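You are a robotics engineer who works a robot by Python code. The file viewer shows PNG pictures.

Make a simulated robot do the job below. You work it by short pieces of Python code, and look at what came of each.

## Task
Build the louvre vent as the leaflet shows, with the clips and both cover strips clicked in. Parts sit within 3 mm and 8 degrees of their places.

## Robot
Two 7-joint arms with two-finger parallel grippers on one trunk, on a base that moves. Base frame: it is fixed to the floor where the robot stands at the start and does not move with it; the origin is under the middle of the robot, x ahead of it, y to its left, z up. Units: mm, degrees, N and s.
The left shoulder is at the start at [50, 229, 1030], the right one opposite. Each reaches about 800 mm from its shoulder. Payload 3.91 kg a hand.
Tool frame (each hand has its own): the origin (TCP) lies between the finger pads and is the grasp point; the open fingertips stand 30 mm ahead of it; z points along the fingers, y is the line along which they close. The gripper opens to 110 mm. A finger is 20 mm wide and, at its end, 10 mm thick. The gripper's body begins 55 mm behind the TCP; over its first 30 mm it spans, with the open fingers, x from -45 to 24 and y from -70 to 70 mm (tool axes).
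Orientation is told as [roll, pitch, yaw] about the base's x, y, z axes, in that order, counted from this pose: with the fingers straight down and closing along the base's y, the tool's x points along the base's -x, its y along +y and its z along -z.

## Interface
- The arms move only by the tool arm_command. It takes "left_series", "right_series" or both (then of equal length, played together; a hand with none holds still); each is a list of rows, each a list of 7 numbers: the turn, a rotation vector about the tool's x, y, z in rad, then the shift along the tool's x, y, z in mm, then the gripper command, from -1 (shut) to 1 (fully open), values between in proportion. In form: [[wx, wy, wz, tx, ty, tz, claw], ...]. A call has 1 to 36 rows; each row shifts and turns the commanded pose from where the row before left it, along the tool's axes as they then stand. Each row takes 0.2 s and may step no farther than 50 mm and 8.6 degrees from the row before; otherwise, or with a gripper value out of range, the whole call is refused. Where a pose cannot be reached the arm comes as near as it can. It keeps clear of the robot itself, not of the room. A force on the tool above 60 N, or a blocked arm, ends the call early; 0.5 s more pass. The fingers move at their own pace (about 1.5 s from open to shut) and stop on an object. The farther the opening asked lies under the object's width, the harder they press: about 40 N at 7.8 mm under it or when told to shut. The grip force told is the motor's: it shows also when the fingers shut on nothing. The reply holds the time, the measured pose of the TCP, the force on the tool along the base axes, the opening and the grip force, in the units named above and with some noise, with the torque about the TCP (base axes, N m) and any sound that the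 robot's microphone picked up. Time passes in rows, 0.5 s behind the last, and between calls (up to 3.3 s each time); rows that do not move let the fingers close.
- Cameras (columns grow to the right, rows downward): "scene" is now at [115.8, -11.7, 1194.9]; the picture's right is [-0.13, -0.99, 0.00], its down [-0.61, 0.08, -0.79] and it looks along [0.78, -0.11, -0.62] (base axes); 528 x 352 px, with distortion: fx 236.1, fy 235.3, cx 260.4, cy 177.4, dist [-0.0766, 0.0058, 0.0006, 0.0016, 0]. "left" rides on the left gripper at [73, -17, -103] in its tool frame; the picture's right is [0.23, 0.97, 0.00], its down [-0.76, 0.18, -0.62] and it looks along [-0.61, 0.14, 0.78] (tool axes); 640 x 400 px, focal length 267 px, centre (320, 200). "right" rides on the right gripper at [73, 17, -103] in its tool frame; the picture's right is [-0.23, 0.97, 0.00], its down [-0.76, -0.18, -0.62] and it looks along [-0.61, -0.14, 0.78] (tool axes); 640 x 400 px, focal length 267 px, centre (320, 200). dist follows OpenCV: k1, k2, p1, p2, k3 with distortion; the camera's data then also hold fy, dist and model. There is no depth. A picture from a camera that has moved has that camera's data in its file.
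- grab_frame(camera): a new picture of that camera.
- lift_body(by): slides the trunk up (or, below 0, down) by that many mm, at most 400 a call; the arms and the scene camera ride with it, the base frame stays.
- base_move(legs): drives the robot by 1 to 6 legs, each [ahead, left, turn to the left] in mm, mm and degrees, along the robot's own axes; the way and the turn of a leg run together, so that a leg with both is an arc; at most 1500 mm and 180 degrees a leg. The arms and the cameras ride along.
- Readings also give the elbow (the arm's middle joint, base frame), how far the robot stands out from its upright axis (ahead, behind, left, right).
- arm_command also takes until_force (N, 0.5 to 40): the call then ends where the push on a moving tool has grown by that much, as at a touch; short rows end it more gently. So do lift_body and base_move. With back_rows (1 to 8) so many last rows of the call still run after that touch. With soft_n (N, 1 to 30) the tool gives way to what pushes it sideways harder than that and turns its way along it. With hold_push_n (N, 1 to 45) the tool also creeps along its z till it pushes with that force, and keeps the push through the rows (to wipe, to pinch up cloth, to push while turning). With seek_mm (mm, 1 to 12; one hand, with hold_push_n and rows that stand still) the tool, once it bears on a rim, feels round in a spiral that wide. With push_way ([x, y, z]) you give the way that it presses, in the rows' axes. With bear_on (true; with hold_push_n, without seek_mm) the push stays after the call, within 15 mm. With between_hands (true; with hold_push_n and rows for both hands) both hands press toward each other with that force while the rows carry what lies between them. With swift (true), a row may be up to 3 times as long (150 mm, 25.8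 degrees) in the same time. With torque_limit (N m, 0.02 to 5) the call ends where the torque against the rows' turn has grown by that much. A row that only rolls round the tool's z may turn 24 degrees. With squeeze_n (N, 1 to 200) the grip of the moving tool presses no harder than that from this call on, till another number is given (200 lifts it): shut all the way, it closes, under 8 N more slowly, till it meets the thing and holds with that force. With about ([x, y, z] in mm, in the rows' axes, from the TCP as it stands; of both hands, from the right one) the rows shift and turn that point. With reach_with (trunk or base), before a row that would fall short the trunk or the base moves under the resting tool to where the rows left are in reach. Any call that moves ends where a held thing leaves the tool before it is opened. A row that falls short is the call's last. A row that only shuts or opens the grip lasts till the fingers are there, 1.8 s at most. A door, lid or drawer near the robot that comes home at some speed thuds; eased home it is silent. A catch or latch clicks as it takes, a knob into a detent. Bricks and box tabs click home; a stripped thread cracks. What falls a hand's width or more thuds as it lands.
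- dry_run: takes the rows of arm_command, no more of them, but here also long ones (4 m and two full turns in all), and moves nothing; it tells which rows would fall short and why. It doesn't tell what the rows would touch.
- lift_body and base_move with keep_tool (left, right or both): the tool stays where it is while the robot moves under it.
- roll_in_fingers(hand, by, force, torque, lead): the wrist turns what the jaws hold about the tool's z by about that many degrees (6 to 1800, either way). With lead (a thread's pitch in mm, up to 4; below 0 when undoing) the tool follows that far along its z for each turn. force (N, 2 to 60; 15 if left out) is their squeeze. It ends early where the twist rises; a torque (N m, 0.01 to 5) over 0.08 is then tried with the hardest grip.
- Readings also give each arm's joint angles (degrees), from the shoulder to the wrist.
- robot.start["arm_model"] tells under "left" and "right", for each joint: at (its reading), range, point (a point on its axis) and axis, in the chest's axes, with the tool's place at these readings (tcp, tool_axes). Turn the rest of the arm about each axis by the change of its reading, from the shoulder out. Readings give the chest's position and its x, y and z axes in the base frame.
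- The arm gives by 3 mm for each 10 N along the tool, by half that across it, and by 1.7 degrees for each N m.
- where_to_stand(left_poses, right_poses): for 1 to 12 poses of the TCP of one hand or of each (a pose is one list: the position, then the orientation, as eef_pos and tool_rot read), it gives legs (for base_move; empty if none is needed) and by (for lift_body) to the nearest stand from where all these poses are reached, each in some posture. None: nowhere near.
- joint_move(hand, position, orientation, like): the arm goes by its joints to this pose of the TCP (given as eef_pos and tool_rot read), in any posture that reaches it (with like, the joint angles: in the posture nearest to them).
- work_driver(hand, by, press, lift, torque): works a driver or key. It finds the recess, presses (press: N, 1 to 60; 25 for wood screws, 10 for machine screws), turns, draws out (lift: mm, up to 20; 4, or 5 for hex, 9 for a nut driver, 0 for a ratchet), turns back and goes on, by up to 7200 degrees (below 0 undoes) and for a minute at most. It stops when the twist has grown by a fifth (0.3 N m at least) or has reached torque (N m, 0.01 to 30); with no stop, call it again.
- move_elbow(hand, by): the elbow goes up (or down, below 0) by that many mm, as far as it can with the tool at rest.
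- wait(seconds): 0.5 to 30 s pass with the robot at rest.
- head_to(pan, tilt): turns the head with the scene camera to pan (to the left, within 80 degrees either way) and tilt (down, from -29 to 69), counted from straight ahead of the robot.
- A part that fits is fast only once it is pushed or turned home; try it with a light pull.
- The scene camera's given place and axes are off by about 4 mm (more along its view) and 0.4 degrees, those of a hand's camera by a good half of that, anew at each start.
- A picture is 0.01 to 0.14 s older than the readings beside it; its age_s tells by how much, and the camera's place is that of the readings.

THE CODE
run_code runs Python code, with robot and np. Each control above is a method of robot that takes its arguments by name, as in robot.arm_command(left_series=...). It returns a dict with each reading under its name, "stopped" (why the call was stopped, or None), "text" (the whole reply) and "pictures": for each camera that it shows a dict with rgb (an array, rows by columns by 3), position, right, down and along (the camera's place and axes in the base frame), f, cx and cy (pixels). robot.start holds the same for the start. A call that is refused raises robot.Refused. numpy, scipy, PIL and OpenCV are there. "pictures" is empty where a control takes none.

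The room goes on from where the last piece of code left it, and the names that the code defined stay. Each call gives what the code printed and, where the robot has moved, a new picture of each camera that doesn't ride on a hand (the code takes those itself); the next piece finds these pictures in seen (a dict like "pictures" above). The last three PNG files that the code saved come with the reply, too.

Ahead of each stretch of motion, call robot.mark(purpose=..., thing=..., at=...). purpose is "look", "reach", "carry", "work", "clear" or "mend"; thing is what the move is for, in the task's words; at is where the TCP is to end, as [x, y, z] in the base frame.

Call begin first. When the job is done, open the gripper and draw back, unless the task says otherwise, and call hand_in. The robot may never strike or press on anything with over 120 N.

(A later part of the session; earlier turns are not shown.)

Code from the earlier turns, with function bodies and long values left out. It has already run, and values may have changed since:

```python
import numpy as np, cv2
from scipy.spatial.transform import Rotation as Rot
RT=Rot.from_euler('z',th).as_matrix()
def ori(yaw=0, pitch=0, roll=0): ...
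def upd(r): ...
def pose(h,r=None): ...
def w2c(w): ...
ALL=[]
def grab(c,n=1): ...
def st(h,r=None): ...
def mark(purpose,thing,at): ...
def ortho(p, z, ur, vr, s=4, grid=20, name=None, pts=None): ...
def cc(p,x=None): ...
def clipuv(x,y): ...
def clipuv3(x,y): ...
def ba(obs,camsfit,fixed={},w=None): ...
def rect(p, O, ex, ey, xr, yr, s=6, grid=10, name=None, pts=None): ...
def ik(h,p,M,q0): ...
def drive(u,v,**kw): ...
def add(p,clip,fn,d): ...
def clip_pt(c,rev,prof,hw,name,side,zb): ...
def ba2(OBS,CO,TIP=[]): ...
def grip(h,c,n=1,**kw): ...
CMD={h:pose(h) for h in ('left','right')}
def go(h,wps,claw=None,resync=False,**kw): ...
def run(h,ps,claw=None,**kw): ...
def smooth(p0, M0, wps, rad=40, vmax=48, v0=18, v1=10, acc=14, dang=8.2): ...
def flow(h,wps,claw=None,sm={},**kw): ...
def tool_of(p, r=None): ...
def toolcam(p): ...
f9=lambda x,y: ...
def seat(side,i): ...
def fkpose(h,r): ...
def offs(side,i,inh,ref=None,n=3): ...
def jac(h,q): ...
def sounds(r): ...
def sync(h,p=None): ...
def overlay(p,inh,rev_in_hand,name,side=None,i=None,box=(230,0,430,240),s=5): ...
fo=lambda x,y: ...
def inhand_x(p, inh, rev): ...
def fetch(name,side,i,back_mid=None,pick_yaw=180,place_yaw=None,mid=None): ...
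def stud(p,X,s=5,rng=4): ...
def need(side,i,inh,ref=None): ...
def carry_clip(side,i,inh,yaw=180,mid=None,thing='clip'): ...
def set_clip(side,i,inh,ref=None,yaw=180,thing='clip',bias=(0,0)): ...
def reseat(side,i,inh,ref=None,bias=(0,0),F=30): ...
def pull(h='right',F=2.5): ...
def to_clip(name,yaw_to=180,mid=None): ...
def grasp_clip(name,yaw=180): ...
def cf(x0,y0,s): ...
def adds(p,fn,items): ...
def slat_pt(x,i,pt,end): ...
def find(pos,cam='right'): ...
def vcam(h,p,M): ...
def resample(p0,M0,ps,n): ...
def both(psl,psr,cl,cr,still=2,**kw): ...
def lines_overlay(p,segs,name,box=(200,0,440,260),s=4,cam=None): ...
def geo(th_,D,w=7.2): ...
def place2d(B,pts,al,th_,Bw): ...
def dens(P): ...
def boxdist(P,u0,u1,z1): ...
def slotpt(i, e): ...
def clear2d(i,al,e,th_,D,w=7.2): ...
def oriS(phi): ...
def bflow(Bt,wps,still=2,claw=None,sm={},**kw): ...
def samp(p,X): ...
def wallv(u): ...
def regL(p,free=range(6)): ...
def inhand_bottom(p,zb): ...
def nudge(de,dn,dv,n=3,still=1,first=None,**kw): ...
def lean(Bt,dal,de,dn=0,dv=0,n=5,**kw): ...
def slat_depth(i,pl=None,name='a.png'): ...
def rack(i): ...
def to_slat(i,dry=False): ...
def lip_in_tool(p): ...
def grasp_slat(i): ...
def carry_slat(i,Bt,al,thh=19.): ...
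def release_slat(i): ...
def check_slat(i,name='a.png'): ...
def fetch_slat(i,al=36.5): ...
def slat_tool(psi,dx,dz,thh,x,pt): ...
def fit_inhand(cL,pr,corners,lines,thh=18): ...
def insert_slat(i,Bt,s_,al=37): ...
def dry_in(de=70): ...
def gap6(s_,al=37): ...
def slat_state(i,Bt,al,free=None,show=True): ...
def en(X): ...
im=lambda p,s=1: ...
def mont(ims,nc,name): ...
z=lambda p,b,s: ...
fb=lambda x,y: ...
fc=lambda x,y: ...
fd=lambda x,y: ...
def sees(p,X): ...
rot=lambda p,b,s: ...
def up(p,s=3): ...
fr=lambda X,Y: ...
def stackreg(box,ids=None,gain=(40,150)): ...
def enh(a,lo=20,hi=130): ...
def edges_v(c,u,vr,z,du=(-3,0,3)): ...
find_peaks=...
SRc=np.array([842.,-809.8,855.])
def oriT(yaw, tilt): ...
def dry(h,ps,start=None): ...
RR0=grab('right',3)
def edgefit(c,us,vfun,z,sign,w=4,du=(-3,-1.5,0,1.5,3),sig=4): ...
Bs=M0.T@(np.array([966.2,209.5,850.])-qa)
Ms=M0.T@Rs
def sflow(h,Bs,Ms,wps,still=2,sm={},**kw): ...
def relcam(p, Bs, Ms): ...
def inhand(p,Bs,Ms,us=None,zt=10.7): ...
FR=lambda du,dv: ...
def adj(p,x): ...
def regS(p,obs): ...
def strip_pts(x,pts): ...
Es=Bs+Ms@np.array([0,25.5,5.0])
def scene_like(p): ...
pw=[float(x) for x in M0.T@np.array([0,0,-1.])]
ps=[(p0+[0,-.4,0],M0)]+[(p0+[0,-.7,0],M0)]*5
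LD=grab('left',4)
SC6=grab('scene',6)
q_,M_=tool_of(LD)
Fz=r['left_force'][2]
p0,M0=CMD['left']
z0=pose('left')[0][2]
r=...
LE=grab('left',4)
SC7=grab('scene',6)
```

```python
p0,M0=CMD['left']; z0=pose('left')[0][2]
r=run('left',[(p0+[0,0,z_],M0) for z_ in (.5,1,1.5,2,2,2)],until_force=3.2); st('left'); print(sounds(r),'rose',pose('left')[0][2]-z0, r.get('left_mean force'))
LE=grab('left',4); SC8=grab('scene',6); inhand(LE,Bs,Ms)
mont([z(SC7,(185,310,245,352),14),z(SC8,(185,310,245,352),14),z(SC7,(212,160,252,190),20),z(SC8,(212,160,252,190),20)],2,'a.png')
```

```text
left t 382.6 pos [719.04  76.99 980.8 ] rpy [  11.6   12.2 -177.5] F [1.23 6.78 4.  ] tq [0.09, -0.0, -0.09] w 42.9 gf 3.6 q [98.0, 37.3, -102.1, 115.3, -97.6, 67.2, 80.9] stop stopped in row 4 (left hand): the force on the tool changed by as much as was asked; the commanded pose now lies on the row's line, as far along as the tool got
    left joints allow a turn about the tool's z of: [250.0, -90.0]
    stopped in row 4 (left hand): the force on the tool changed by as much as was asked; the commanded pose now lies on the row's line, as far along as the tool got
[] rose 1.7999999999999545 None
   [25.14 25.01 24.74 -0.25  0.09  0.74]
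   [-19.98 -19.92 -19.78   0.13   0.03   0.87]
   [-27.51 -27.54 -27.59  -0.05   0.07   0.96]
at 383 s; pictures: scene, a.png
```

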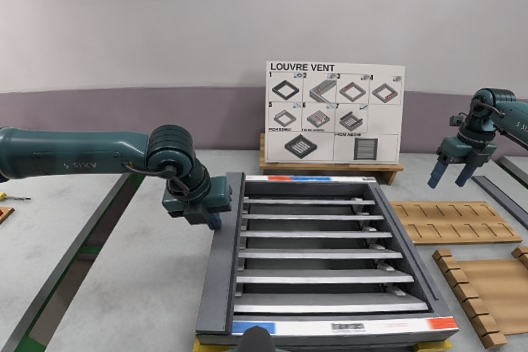

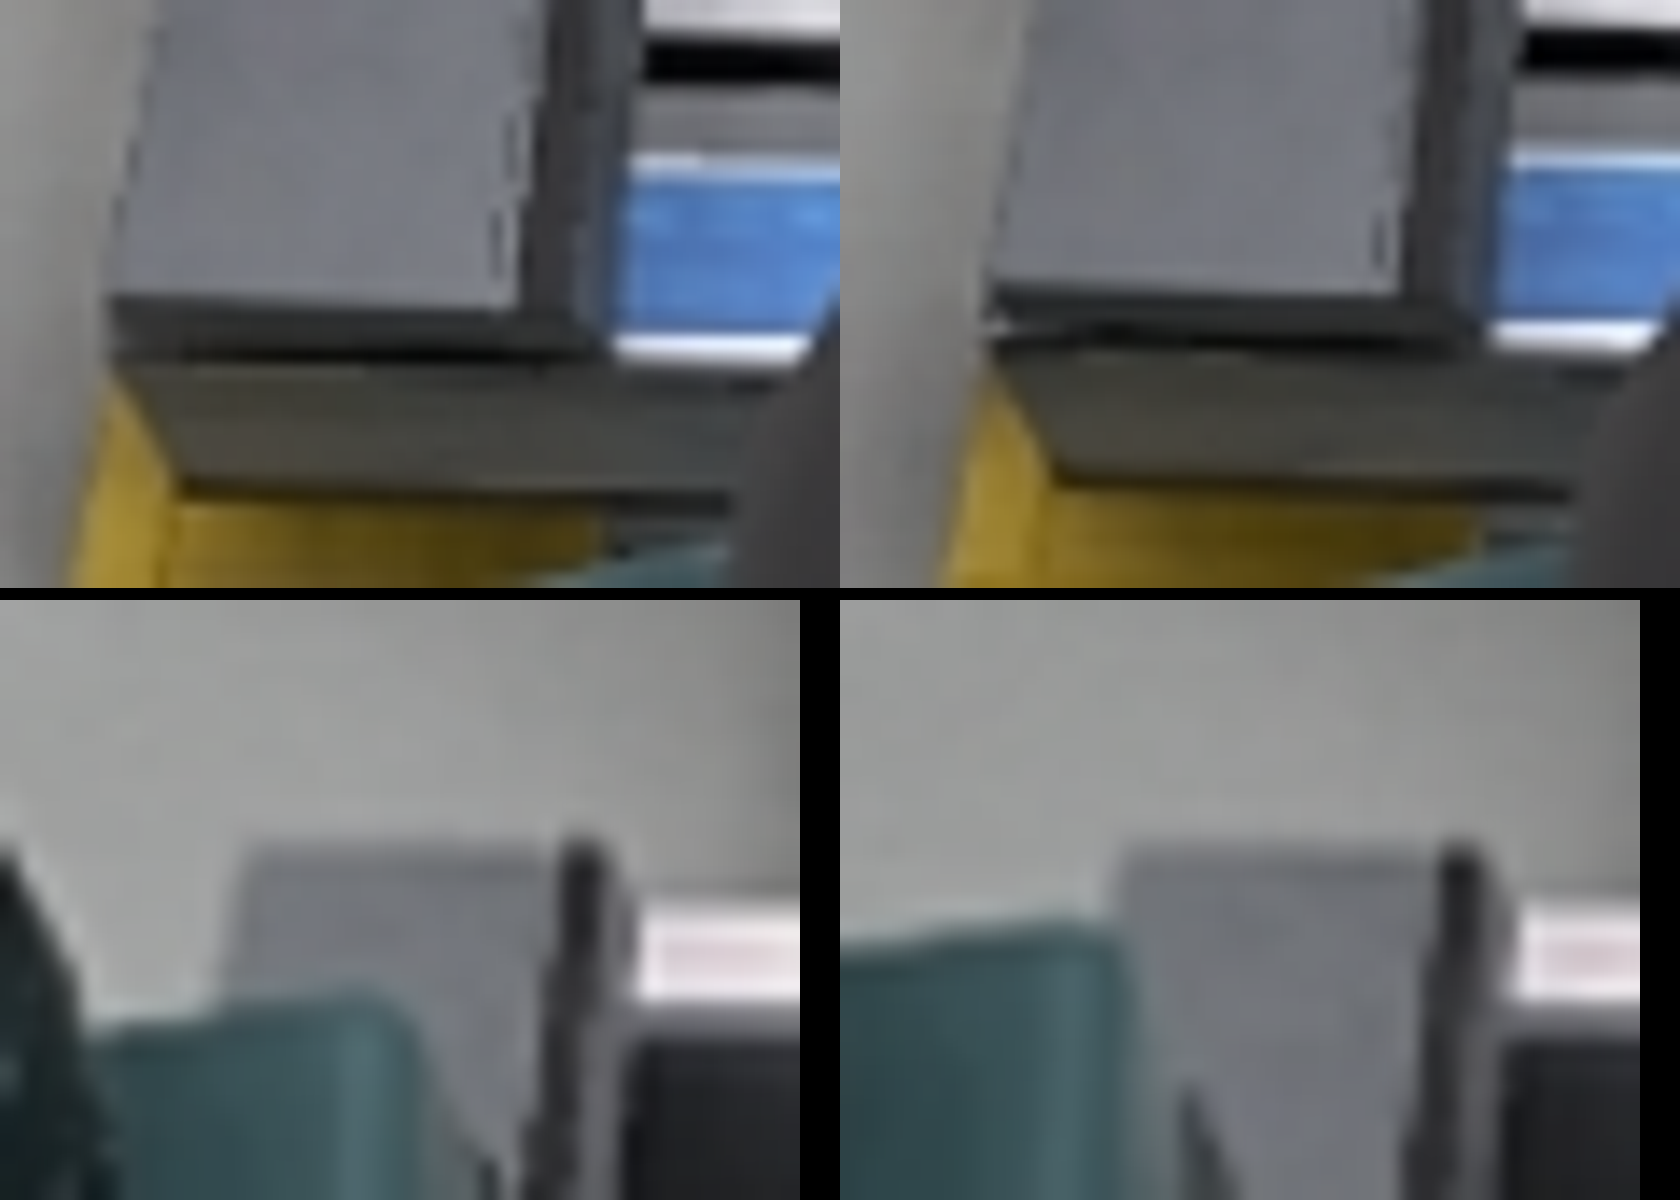

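```python
LF=grab('left',2); print(tool_of(LF)[0]); mont([z(LE,(160,0,480,250),2.6),z(LF,(160,0,480,250),2.6)],2,'a.png')
```

```text
[719.31  92.74 986.87]
at 383 s; pictures: a.png
```

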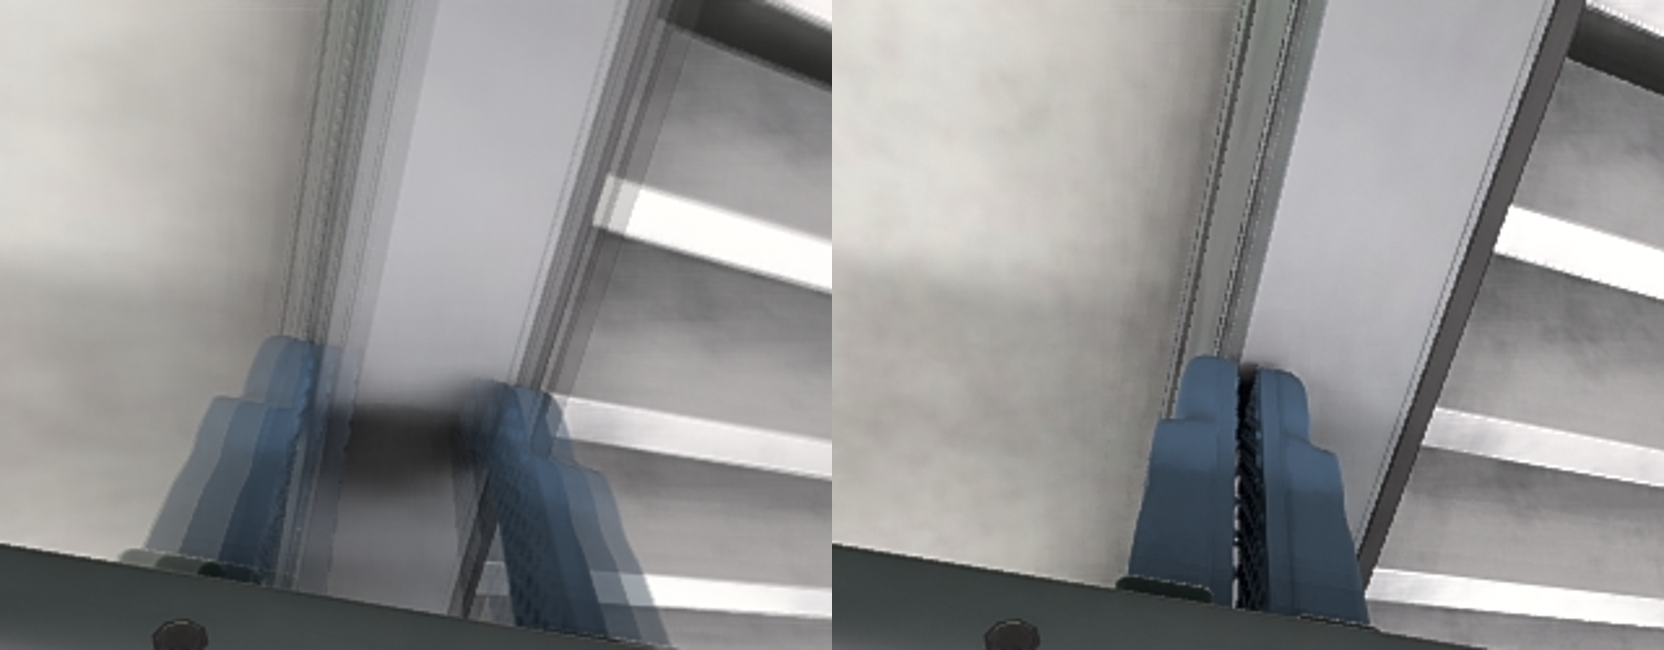

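```python
r=upd(robot.wait(seconds=.5)); st('left'); print(RT.T@np.array(r['left_mean force']),sounds(r))
```

```text
left t 383.8 pos [717.78  78.5  987.4 ] rpy [  10.9   12.4 -177.6] F [-1.38 14.38 17.4 ] tq [0.48, 0.1, -0.07] w 0.0 gf 27.5 q [98.8, 37.3, -101.9, 115.5, -97.0, 68.3, 80.9] stop None
[-2.36 14.48 17.4 ] []
at 384 s; pictures: scene
```

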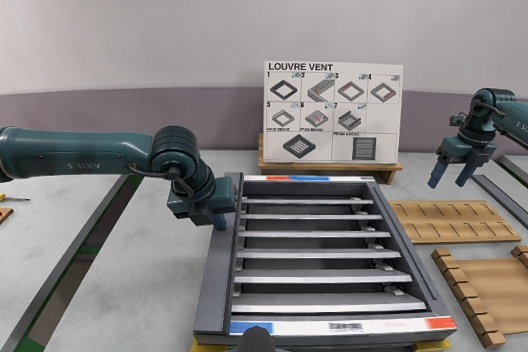

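```python
sync('left'); p0,M0=CMD['left']
mark('mend','cover strip',p0)
pw=[float(x) for x in M0.T@np.array([0,0,-1.])]
ps=[(p0+[0,2.5,0],M0)]+[(p0+[0,5,0],M0)]*3
r=run('left',ps,-1,hold_push_n=26,push_way=pw); st('left'); print(sounds(r))
SC9=grab('scene',6)
mont([z(SC7,(185,310,245,352),14),z(SC9,(185,310,245,352),14),z(SC7,(212,160,252,190),20),z(SC9,(212,160,252,190),20)],2,'a.png')
```

```text
left t 384.8 pos [717.66  79.08 987.3 ] rpy [  12.    12.6 -177.4] F [-2.44  4.79 25.6 ] tq [0.21, 0.14, 0.01] w 0.0 gf 28.1 q [98.3, 38.2, -101.7, 115.8, -97.3, 67.3, 80.5] stop None
    left joints allow a turn about the tool's z of: [250.0, -90.0]
[]
at 385 s; pictures: scene, a.png
```

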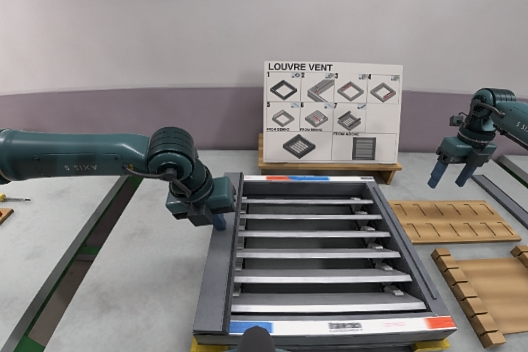

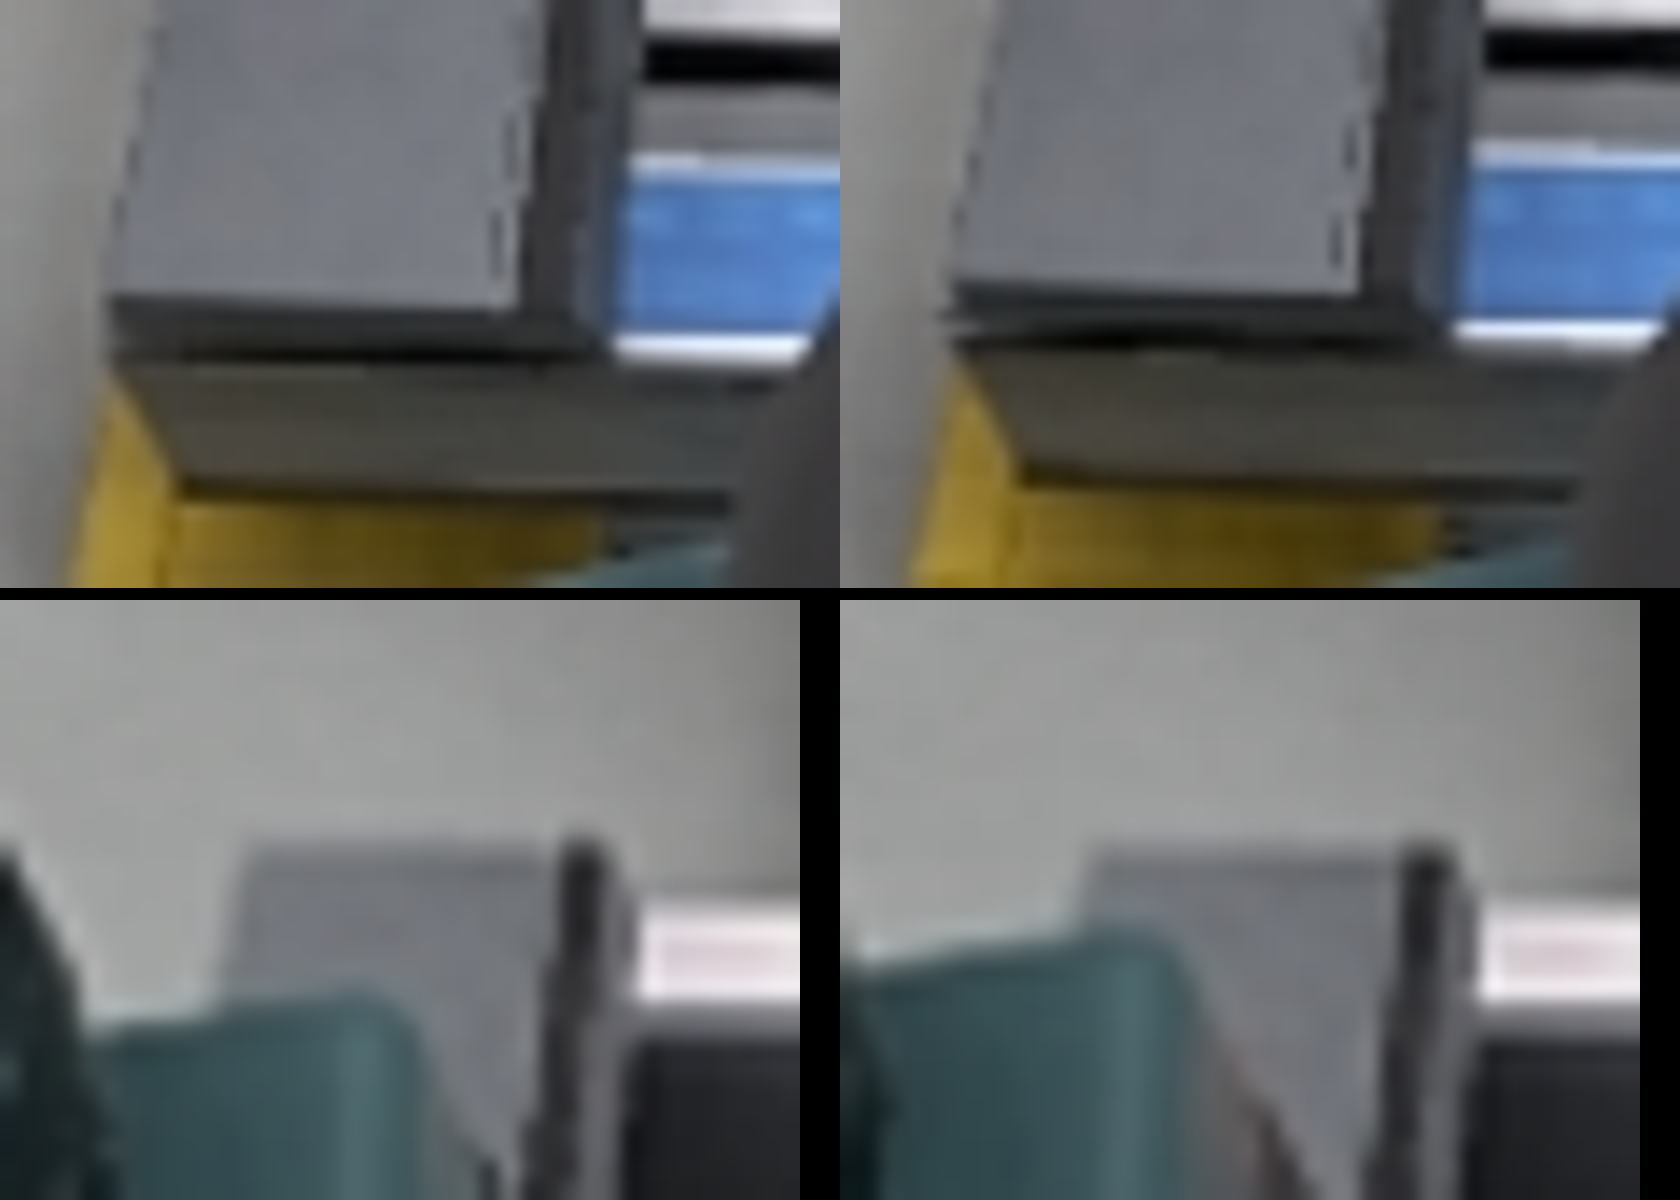

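```python
p0,M0=CMD['left']
park=np.array([625,125,1085.]); mark('clear','cover strip',park+[0,0,-12])
r=flow('left',[(p0+[0,3,50],M0,25),(park,ori(180))],claw=lambda t,q:-1 if q[2]<p0[2]+25 else w2c(60),sm=dict(v0=8,acc=10,vmax=40)); st('left'); print(sounds(r))
LK=grab('left',4); sync('left',LK); SC10=grab('scene',6); ck=cc(LK); print(ck['position'])
im(LK,2).save('a.png')
mont([ortho(ck,941.5,(505,600),(20,115),s=8,grid=10),ortho(ck,952.5,(505,600),(20,115),s=8,grid=10)],2,'b.png')
```

```text
err [  1.44  -0.04 -11.5 ] [-0.1  0.6  0. ]
left t 386.7 pos [ 626.44  124.96 1073.5 ] rpy [   0.1   -0.6 -180. ] F [ 0.09 -0.03  1.1 ] tq [0.01, 0.01, -0.02] w 60.3 gf 0.1 q [110.8, 42.4, -95.4, 124.4, -71.8, 88.7, 80.6] stop None
    left joints allow a turn about the tool's z of: [250.0, -120.0]
[]
[ 700.6   140.53 1179.35]
at 387 s; pictures: scene, a.png, b.png
```

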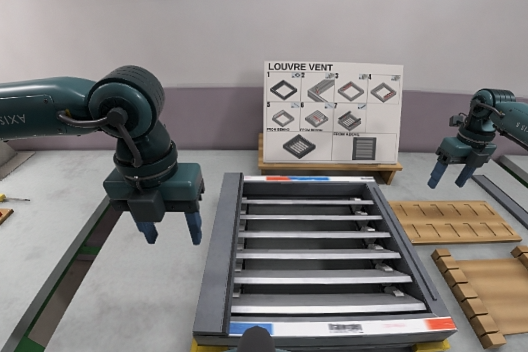

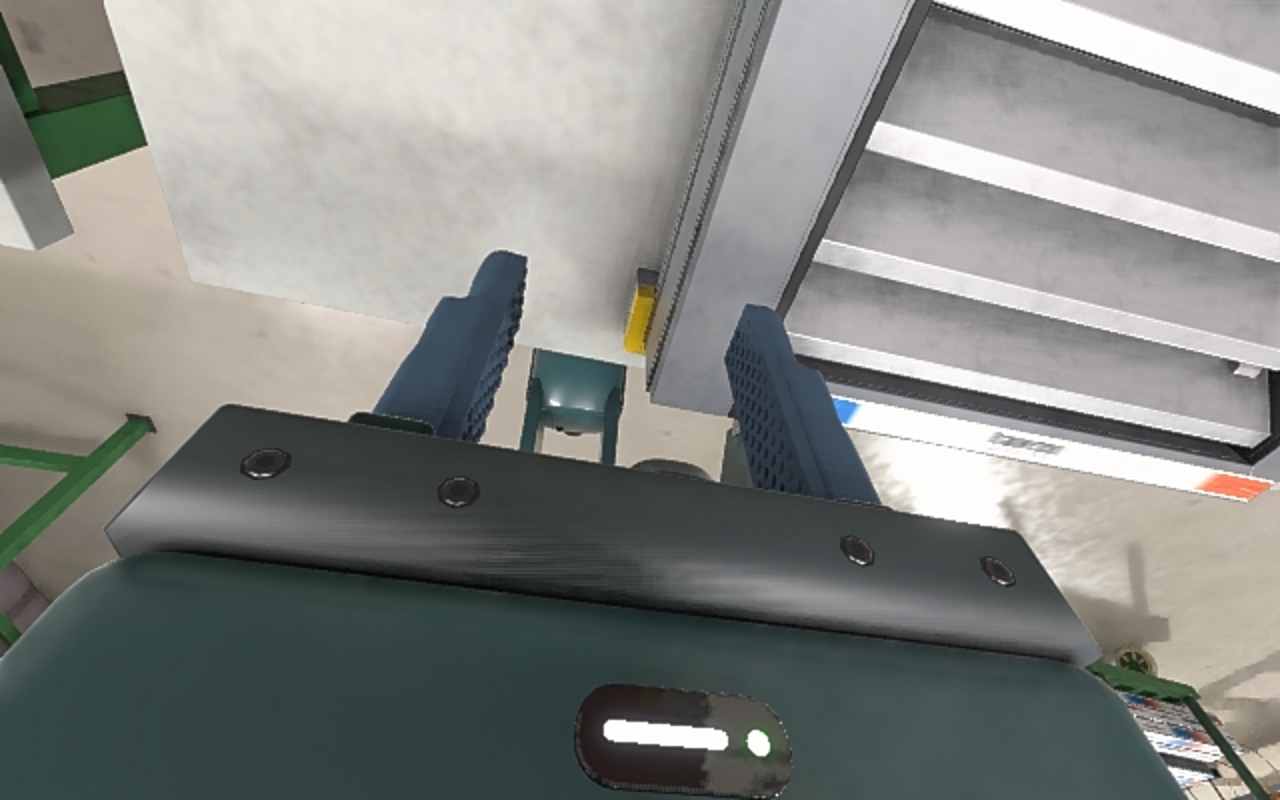

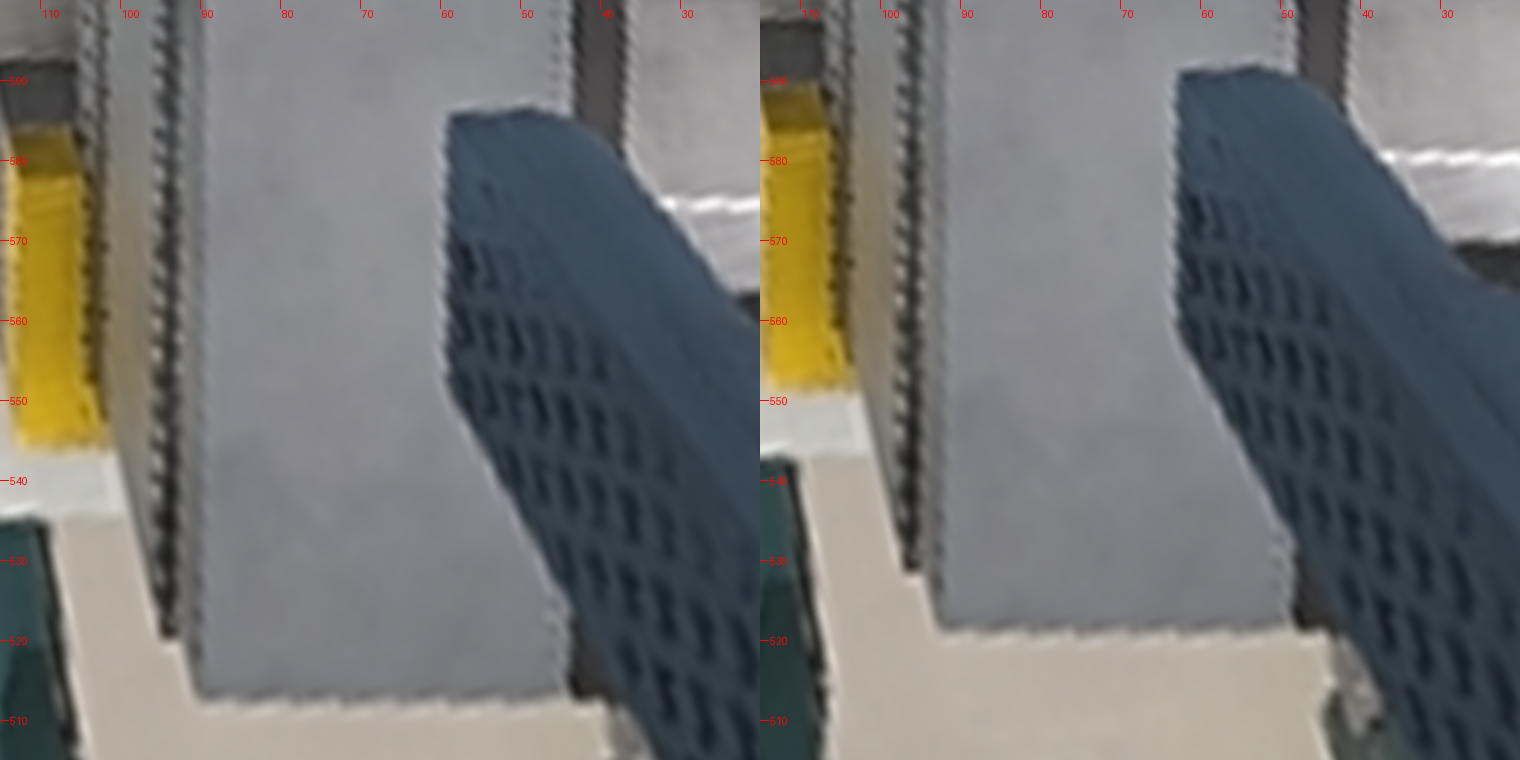

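```python
mark('reach','cover strip',SRc+[0,0,146])
r=drive(287,-324,keep_tool='left')
RH=grab('right',3); sync('right',RH); sync('left'); SD0=grab('scene',6)
st('left'); st('right')
im(RH,1.6).save('a.png')
mont([ortho(cc(RH),860.5,(640,930),(-880,-720),s=3.5),ortho(cc(RR0),860.5,(640,930),(-880,-720),s=3.5),ortho(cc(ALL[101]),860.5,(640,930),(-880,-720),s=3.5)],3,'b.png')
```

```text
leg [  -1.6 -320.6   -0.4] base [ 286.21 -326.25    0.  ] 20.0 chest [ 287.46 -323.94 1179.6 ] None
left t 393.6 pos [ 624.29  131.76 1072.1 ] rpy [   0.1   -0.7 -179.6] F [-0.01 -0.63 -0.5 ] tq [0.01, -0.0, -0.03] w 60.3 gf 0.0 q [106.8, 90.8, -91.0, 111.2, -84.0, 105.4, 21.3] stop None
right t 393.6 pos [ 847.83 -802.86 1000.4 ] rpy [   0.    -0.1 -175.9] F [ 0.19 -0.07  0.1 ] tq [-0.04, -0.04, 0.01] w 72.0 gf 0.1 q [92.6, 51.5, -92.7, 51.1, -88.3, 90.6, -4.3] stop None
at 394 s; pictures: scene, a.png, b.png
```

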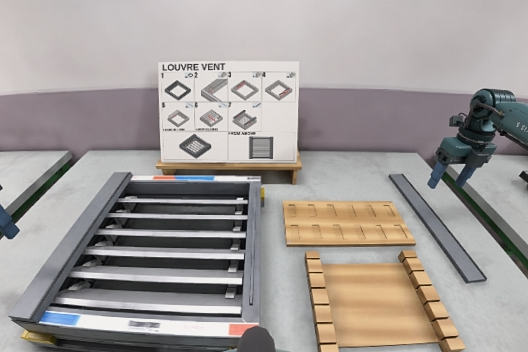

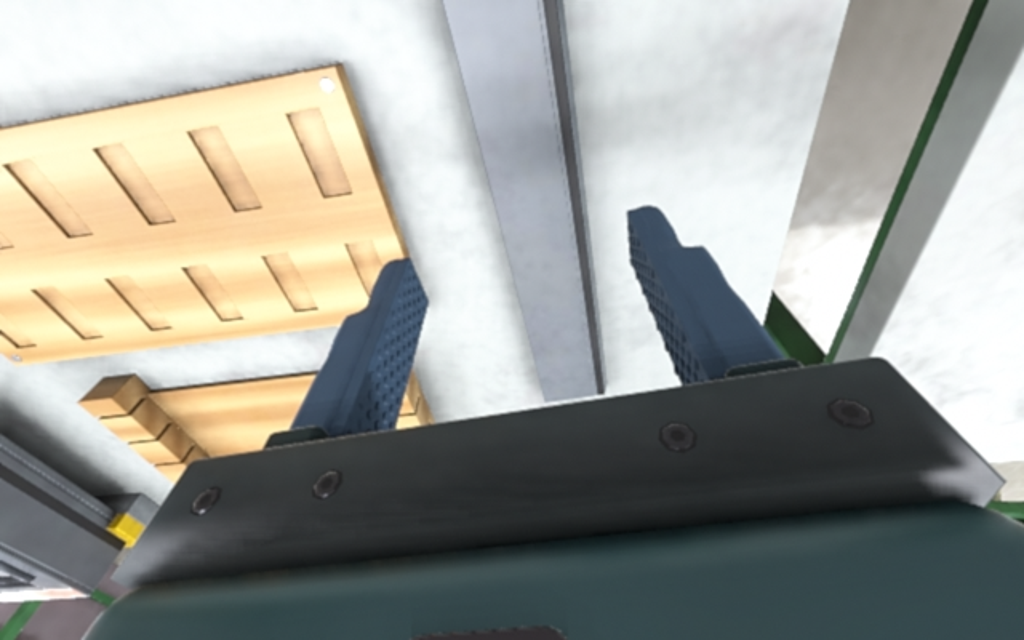

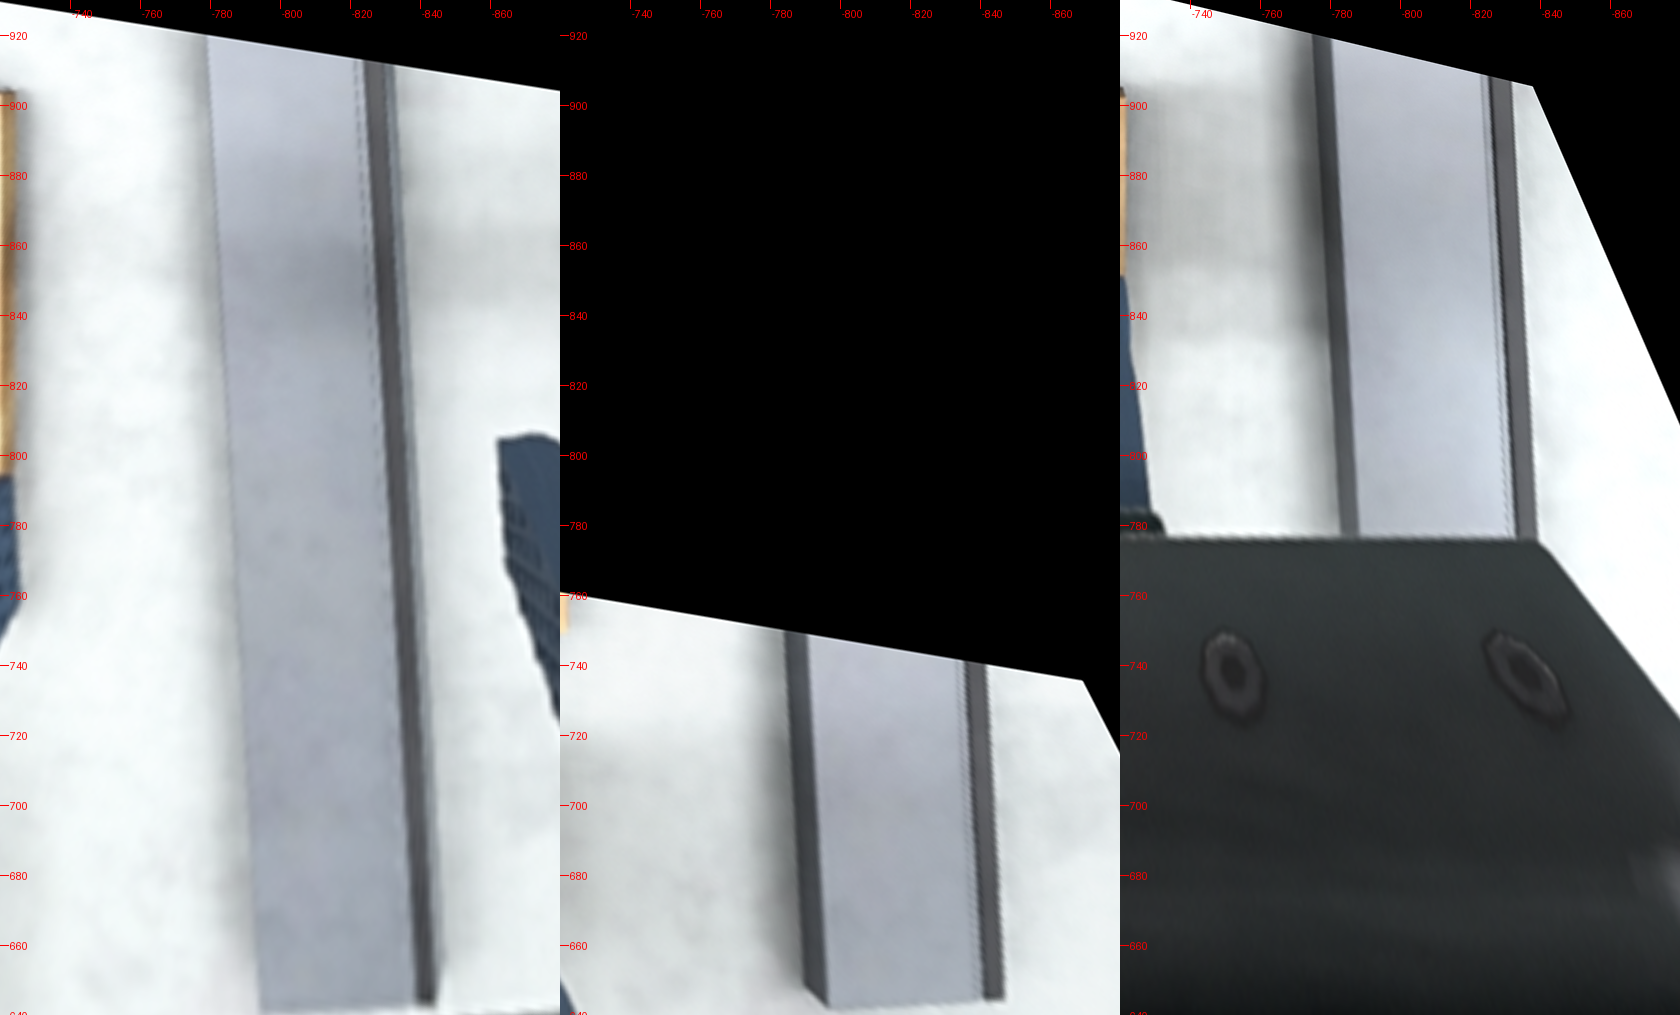

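```python
c=cc(RH); us=np.arange(680,905,8.)
e1=edgefit(c,us,lambda u:-783.5+.058*(u-842),860.5,1); e3=edgefit(c,us,lambda u:-828+.058*(u-842),860.5,1)
for e in (e1,e3): print(e[0](842),e[1:])
SRy=(e1[1]+e3[1])/2; SRc=np.array([841.7,e3[0](841.7)+18.0,855.5]); print(SRy,SRc)
MR=oriT(180+SRy,0); qR=np.array([SRc[0],SRc[1],880.5])
mark('reach','cover strip',qR)
r=flow('right',[(qR+[0,0,45],MR,20),(qR+[0,0,11],MR)],w2c(68),sm=dict(vmax=35,v0=12,v1=6,acc=10),); st('right')
RG=grab('right',3); c=cc(RG); print(tool_of(RG)[0],qR)
us=np.r_[np.arange(790,820,4.),np.arange(860,905,4.)]
f1=edgefit(c,us,lambda u:-783.5+.058*(u-842),860.5,1,sig=3); f3=edgefit(c,us,lambda u:-828+.058*(u-842),860.5,1,sig=3)
for e in (f1,f3): print(e[0](842),e[1:])
ortho(c,860.5,(770,920),(-865,-755),s=6,grid=10,name='a.png')
```

```text
-782.2034123256477 (np.float64(3.3199443176291545), np.float64(0.09397364060774133), np.float64(0.896551724137931))
-827.594827586207 (np.float64(3.250513337353592), np.float64(0.044051639786691896), np.float64(1.0))
3.2852288274913732 [ 841.7  -809.61  855.5 ]
   err [ 0.15 -0.26  1.2 ] [0.09 0.11 0.31]
right t 395.3 pos [ 841.85 -809.87  892.7 ] rpy [  -0.1   -0.1 -176.4] F [-0.43 -0.91  0.8 ] tq [0.03, 0.01, -0.01] w 68.2 gf 0.0 q [80.4, 50.6, -92.9, 48.0, -87.6, 78.3, -6.0] stop None
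    right joints allow a turn about the tool's z of: [170.0, -160.0]
[ 840.47 -810.57  892.01] [ 841.7  -809.61  880.5 ]
-782.7685727788282 (np.float64(3.2128278301911863), np.float64(0.040878814864510185), np.float64(1.0))
-828.0256317779325 (np.float64(3.258641725054889), np.float64(0.03811108735795033), np.float64(1.0))
at 395 s; pictures: scene, a.png
```

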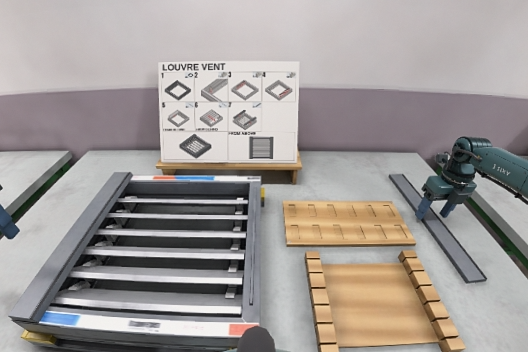

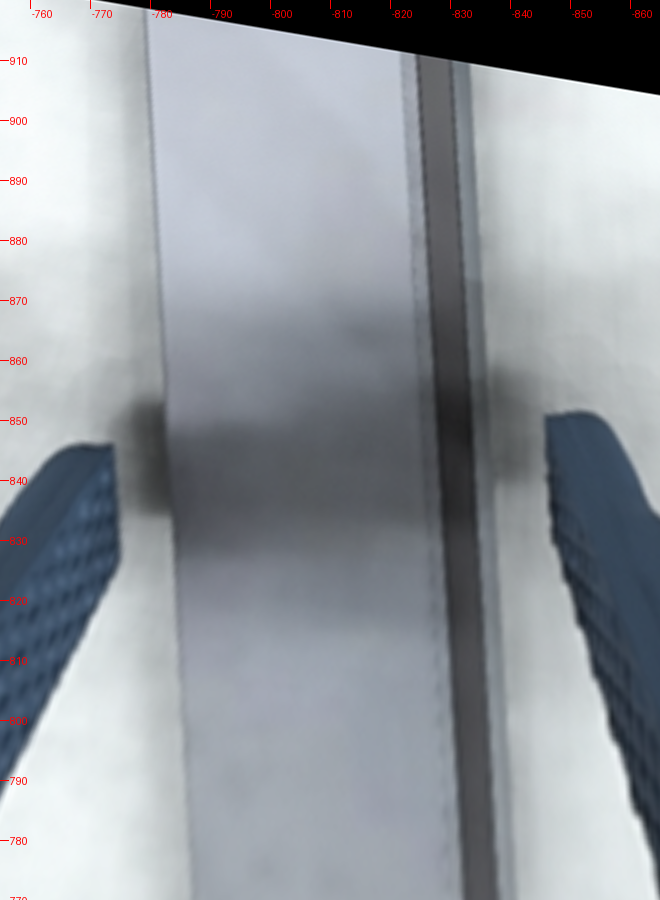

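```python
p0,M0=CMD['right']; M1=Rot.from_euler('z',-.3,degrees=True).as_matrix()@M0
zs=[3,6,8,9.5,10.5,11.5,12.5,13.5,14.5,15.5,16.5]
r=run('right',[(p0+[0,0,-z_],M1) for z_ in zs],w2c(63),until_force=2.0); st('right')
RG2=grab('right',2); print(tool_of(RG2)[0])
z(RG2,(180,0,480,250),3).save('a.png')
```

```text
right t 397.4 pos [ 839.51 -809.57  880.  ] rpy [   0.    -0.1 -177. ] F [-0.76 -0.05  1.4 ] tq [-0.12, -0.0, -0.04] w 63.0 gf 0.1 q [79.0, 50.1, -92.9, 47.4, -87.5, 77.0, -5.7] stop stopped in row 8 (right hand): the force on the tool changed by as much as was asked; the commanded pose now lies on the row's line, as far along as the tool got
    right joints allow a turn about the tool's z of: [170.0, -160.0]
    stopped in row 8 (right hand): the force on the tool changed by as much as was asked; the commanded pose now lies on the row's line, as far along as the tool got
[ 838.87 -809.61  878.56]
at 397 s; pictures: scene, a.png
```

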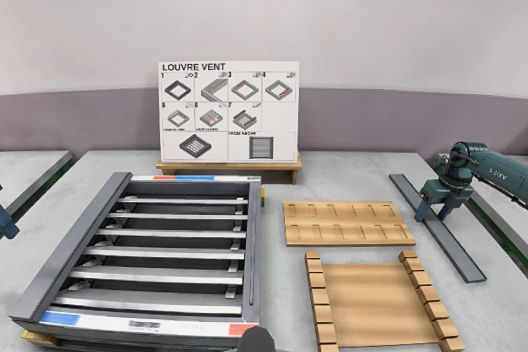

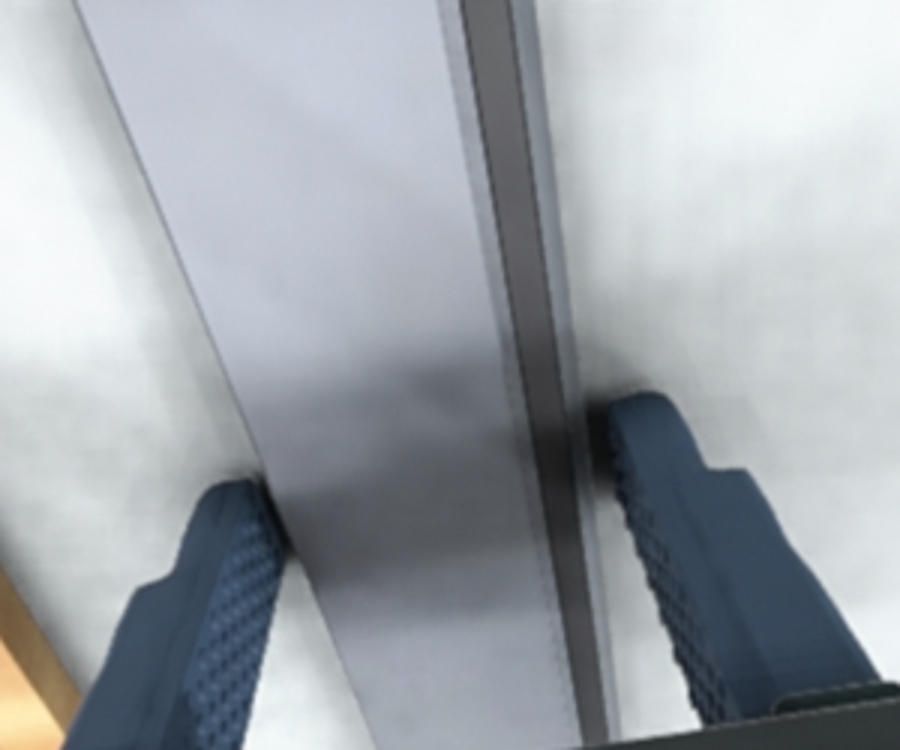

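```python
r=grip('right',-1); st('right')
RG3=grab('right',4); qg,Mg=tool_of(RG3); qe,Me=pose('right'); print(qg,qe)
c=cc(RG3)
us=np.r_[np.arange(790,820,4.),np.arange(860,905,4.)]
f1=edgefit(c,us,lambda u:-783.5+.058*(u-842),860.5,1,sig=3); f3=edgefit(c,us,lambda u:-828+.058*(u-842),860.5,1,sig=3)
for e in (f1,f3): print(e[0](842),e[1:])
print('tool yaw',np.degrees(np.arctan2(Mg[1,0],Mg[0,0])))
# strip frame: origin under the middle of the main top + band, y toward the plain (outer) side
Rs=Rot.from_euler('z',(f1[1]+f3[1])/2,degrees=True).as_matrix()
BsR=Mg.T@(np.array([841.0,f3[0](841)+19.4,850.])-qg); MsR=Mg.T@Rs; print(BsR)
def inhandR(p):
    c=relcam(p,BsR,MsR); us=np.r_[np.arange(-50,-20,3.),np.arange(22,62,3.)]
    u=np.arange(25,60,1.); v=np.arange(-34,31,.1); g=np.mean([samp(c,np.stack([np.full_like(v,x),v,np.full_like(v,10.7)],1)) for x in u],0)
    from scipy.ndimage import gaussian_filter1d as gf
    gr=gf(g,2.5,order=1)*10; k,_=find_peaks(abs(gr),height=7,distance=6); print('  ',[(float(round(v[i],2)),int(gr[i])) for i in k])
    e=edgefit(c,us,lambda u:-19.4+0*u,10.7,1,w=2,du=(-1.5,0,1.5),sig=3); print('   lip',np.round([e[0](0),e[1],e[2],e[3]],2))
    return c
c0=inhandR(RG3); print(c0['position'])
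z(RG3,(180,0,480,250),3).save('a.png')
```

```text
right t 398.5 pos [ 841.01 -808.93  881.4 ] rpy [   0.    -0.1 -177. ] F [-0.41  0.04  3.  ] tq [-0.14, 0.01, 0.02] w 52.6 gf 39.7 q [79.1, 50.0, -92.8, 47.2, -87.5, 77.1, -5.7] stop None
    right joints allow a turn about the tool's z of: [170.0, -160.0]
[ 840.57 -808.55  881.14] [ 841.01 -808.93  881.4 ]
-780.4049174211519 (np.float64(3.1891024258380414), np.float64(0.05915785472735413), np.float64(1.0))
-826.2229081683416 (np.float64(3.273414931654097), np.float64(0.03248948461098643), np.float64(1.0))
tool yaw 3.0942250960084965
[ 0.55 -1.71 31.14]
   [(-31.6, -8), (-28.1, -44), (-26.9, 10), (-25.5, -66), (-24.6, 17), (-20.2, -21), (-19.4, 78), (-16.9, 36), (25.3, -43), (26.2, 31), (30.4, 8)]
   lip [-19.37   0.02   0.04   1.  ]
[ 74.15 -16.79 131.51]
at 399 s; pictures: scene, a.png
```

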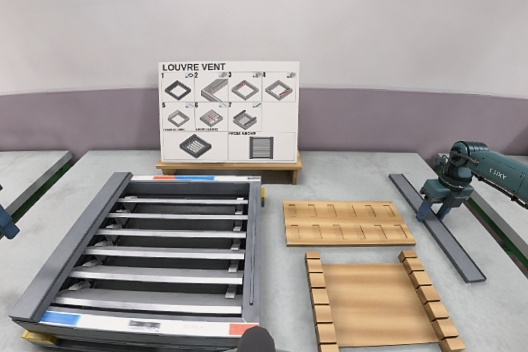

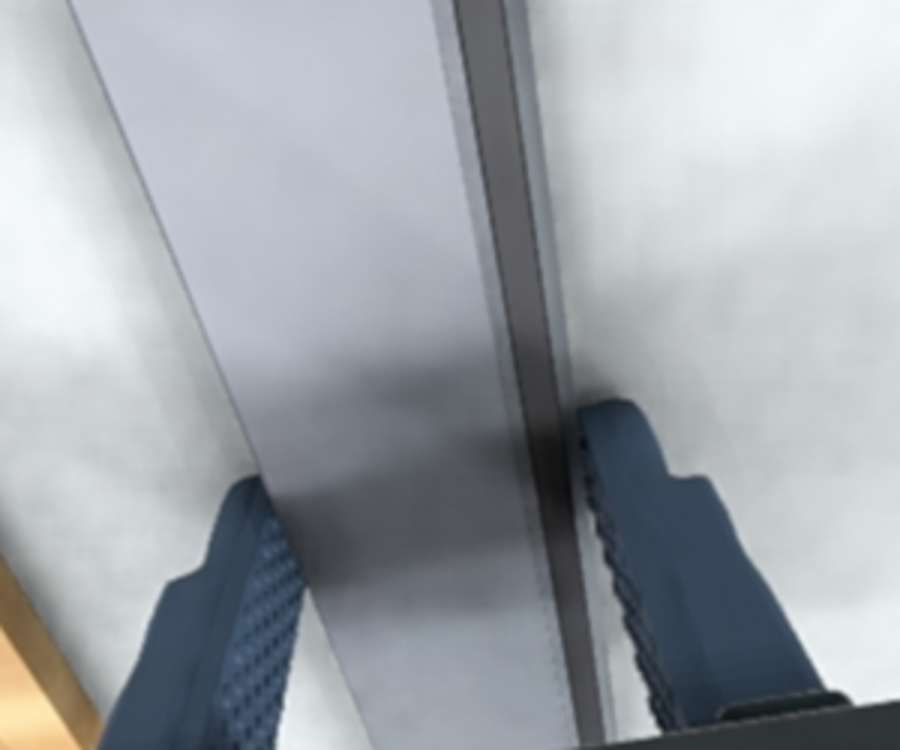

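```python
p0,M0=CMD['right']
mark('carry','cover strip',[720.5,-299,973])
r=run('right',[(p0+[0,0,z_],M0) for z_ in (3,7,12,18,24,28)]+[(p0+[0,0,28],M0)]); st('right')
RA=grab('right',4); print(tool_of(RA)[0]); c1=inhandR(RA)
mont([z(RG3,(180,0,480,250),2.8),z(RA,(180,0,480,250),2.8)],2,'a.png')
```

```text
err [ 2.4  -0.42  0.4 ] [ 0.11 -0.09 -0.  ]
right t 400.0 pos [ 841.91 -810.    908.4 ] rpy [  -0.1    0.  -177. ] F [-0.23 -0.66 -0.5 ] tq [-0.01, 0.03, 0.01] w 52.1 gf 37.3 q [82.0, 51.2, -92.4, 49.1, -88.0, 80.2, -4.9] stop None
    right joints allow a turn about the tool's z of: [170.0, -160.0]
[ 841.19 -809.27  908.51]
   [(-27.9, -10), (-26.1, -86), (-25.1, 16), (-20.9, -23), (-20.0, 81), (-17.6, 38), (24.5, -38), (25.4, 44)]
   lip [-20.01   0.04   0.05   1.  ]
at 400 s; pictures: scene, a.png
```

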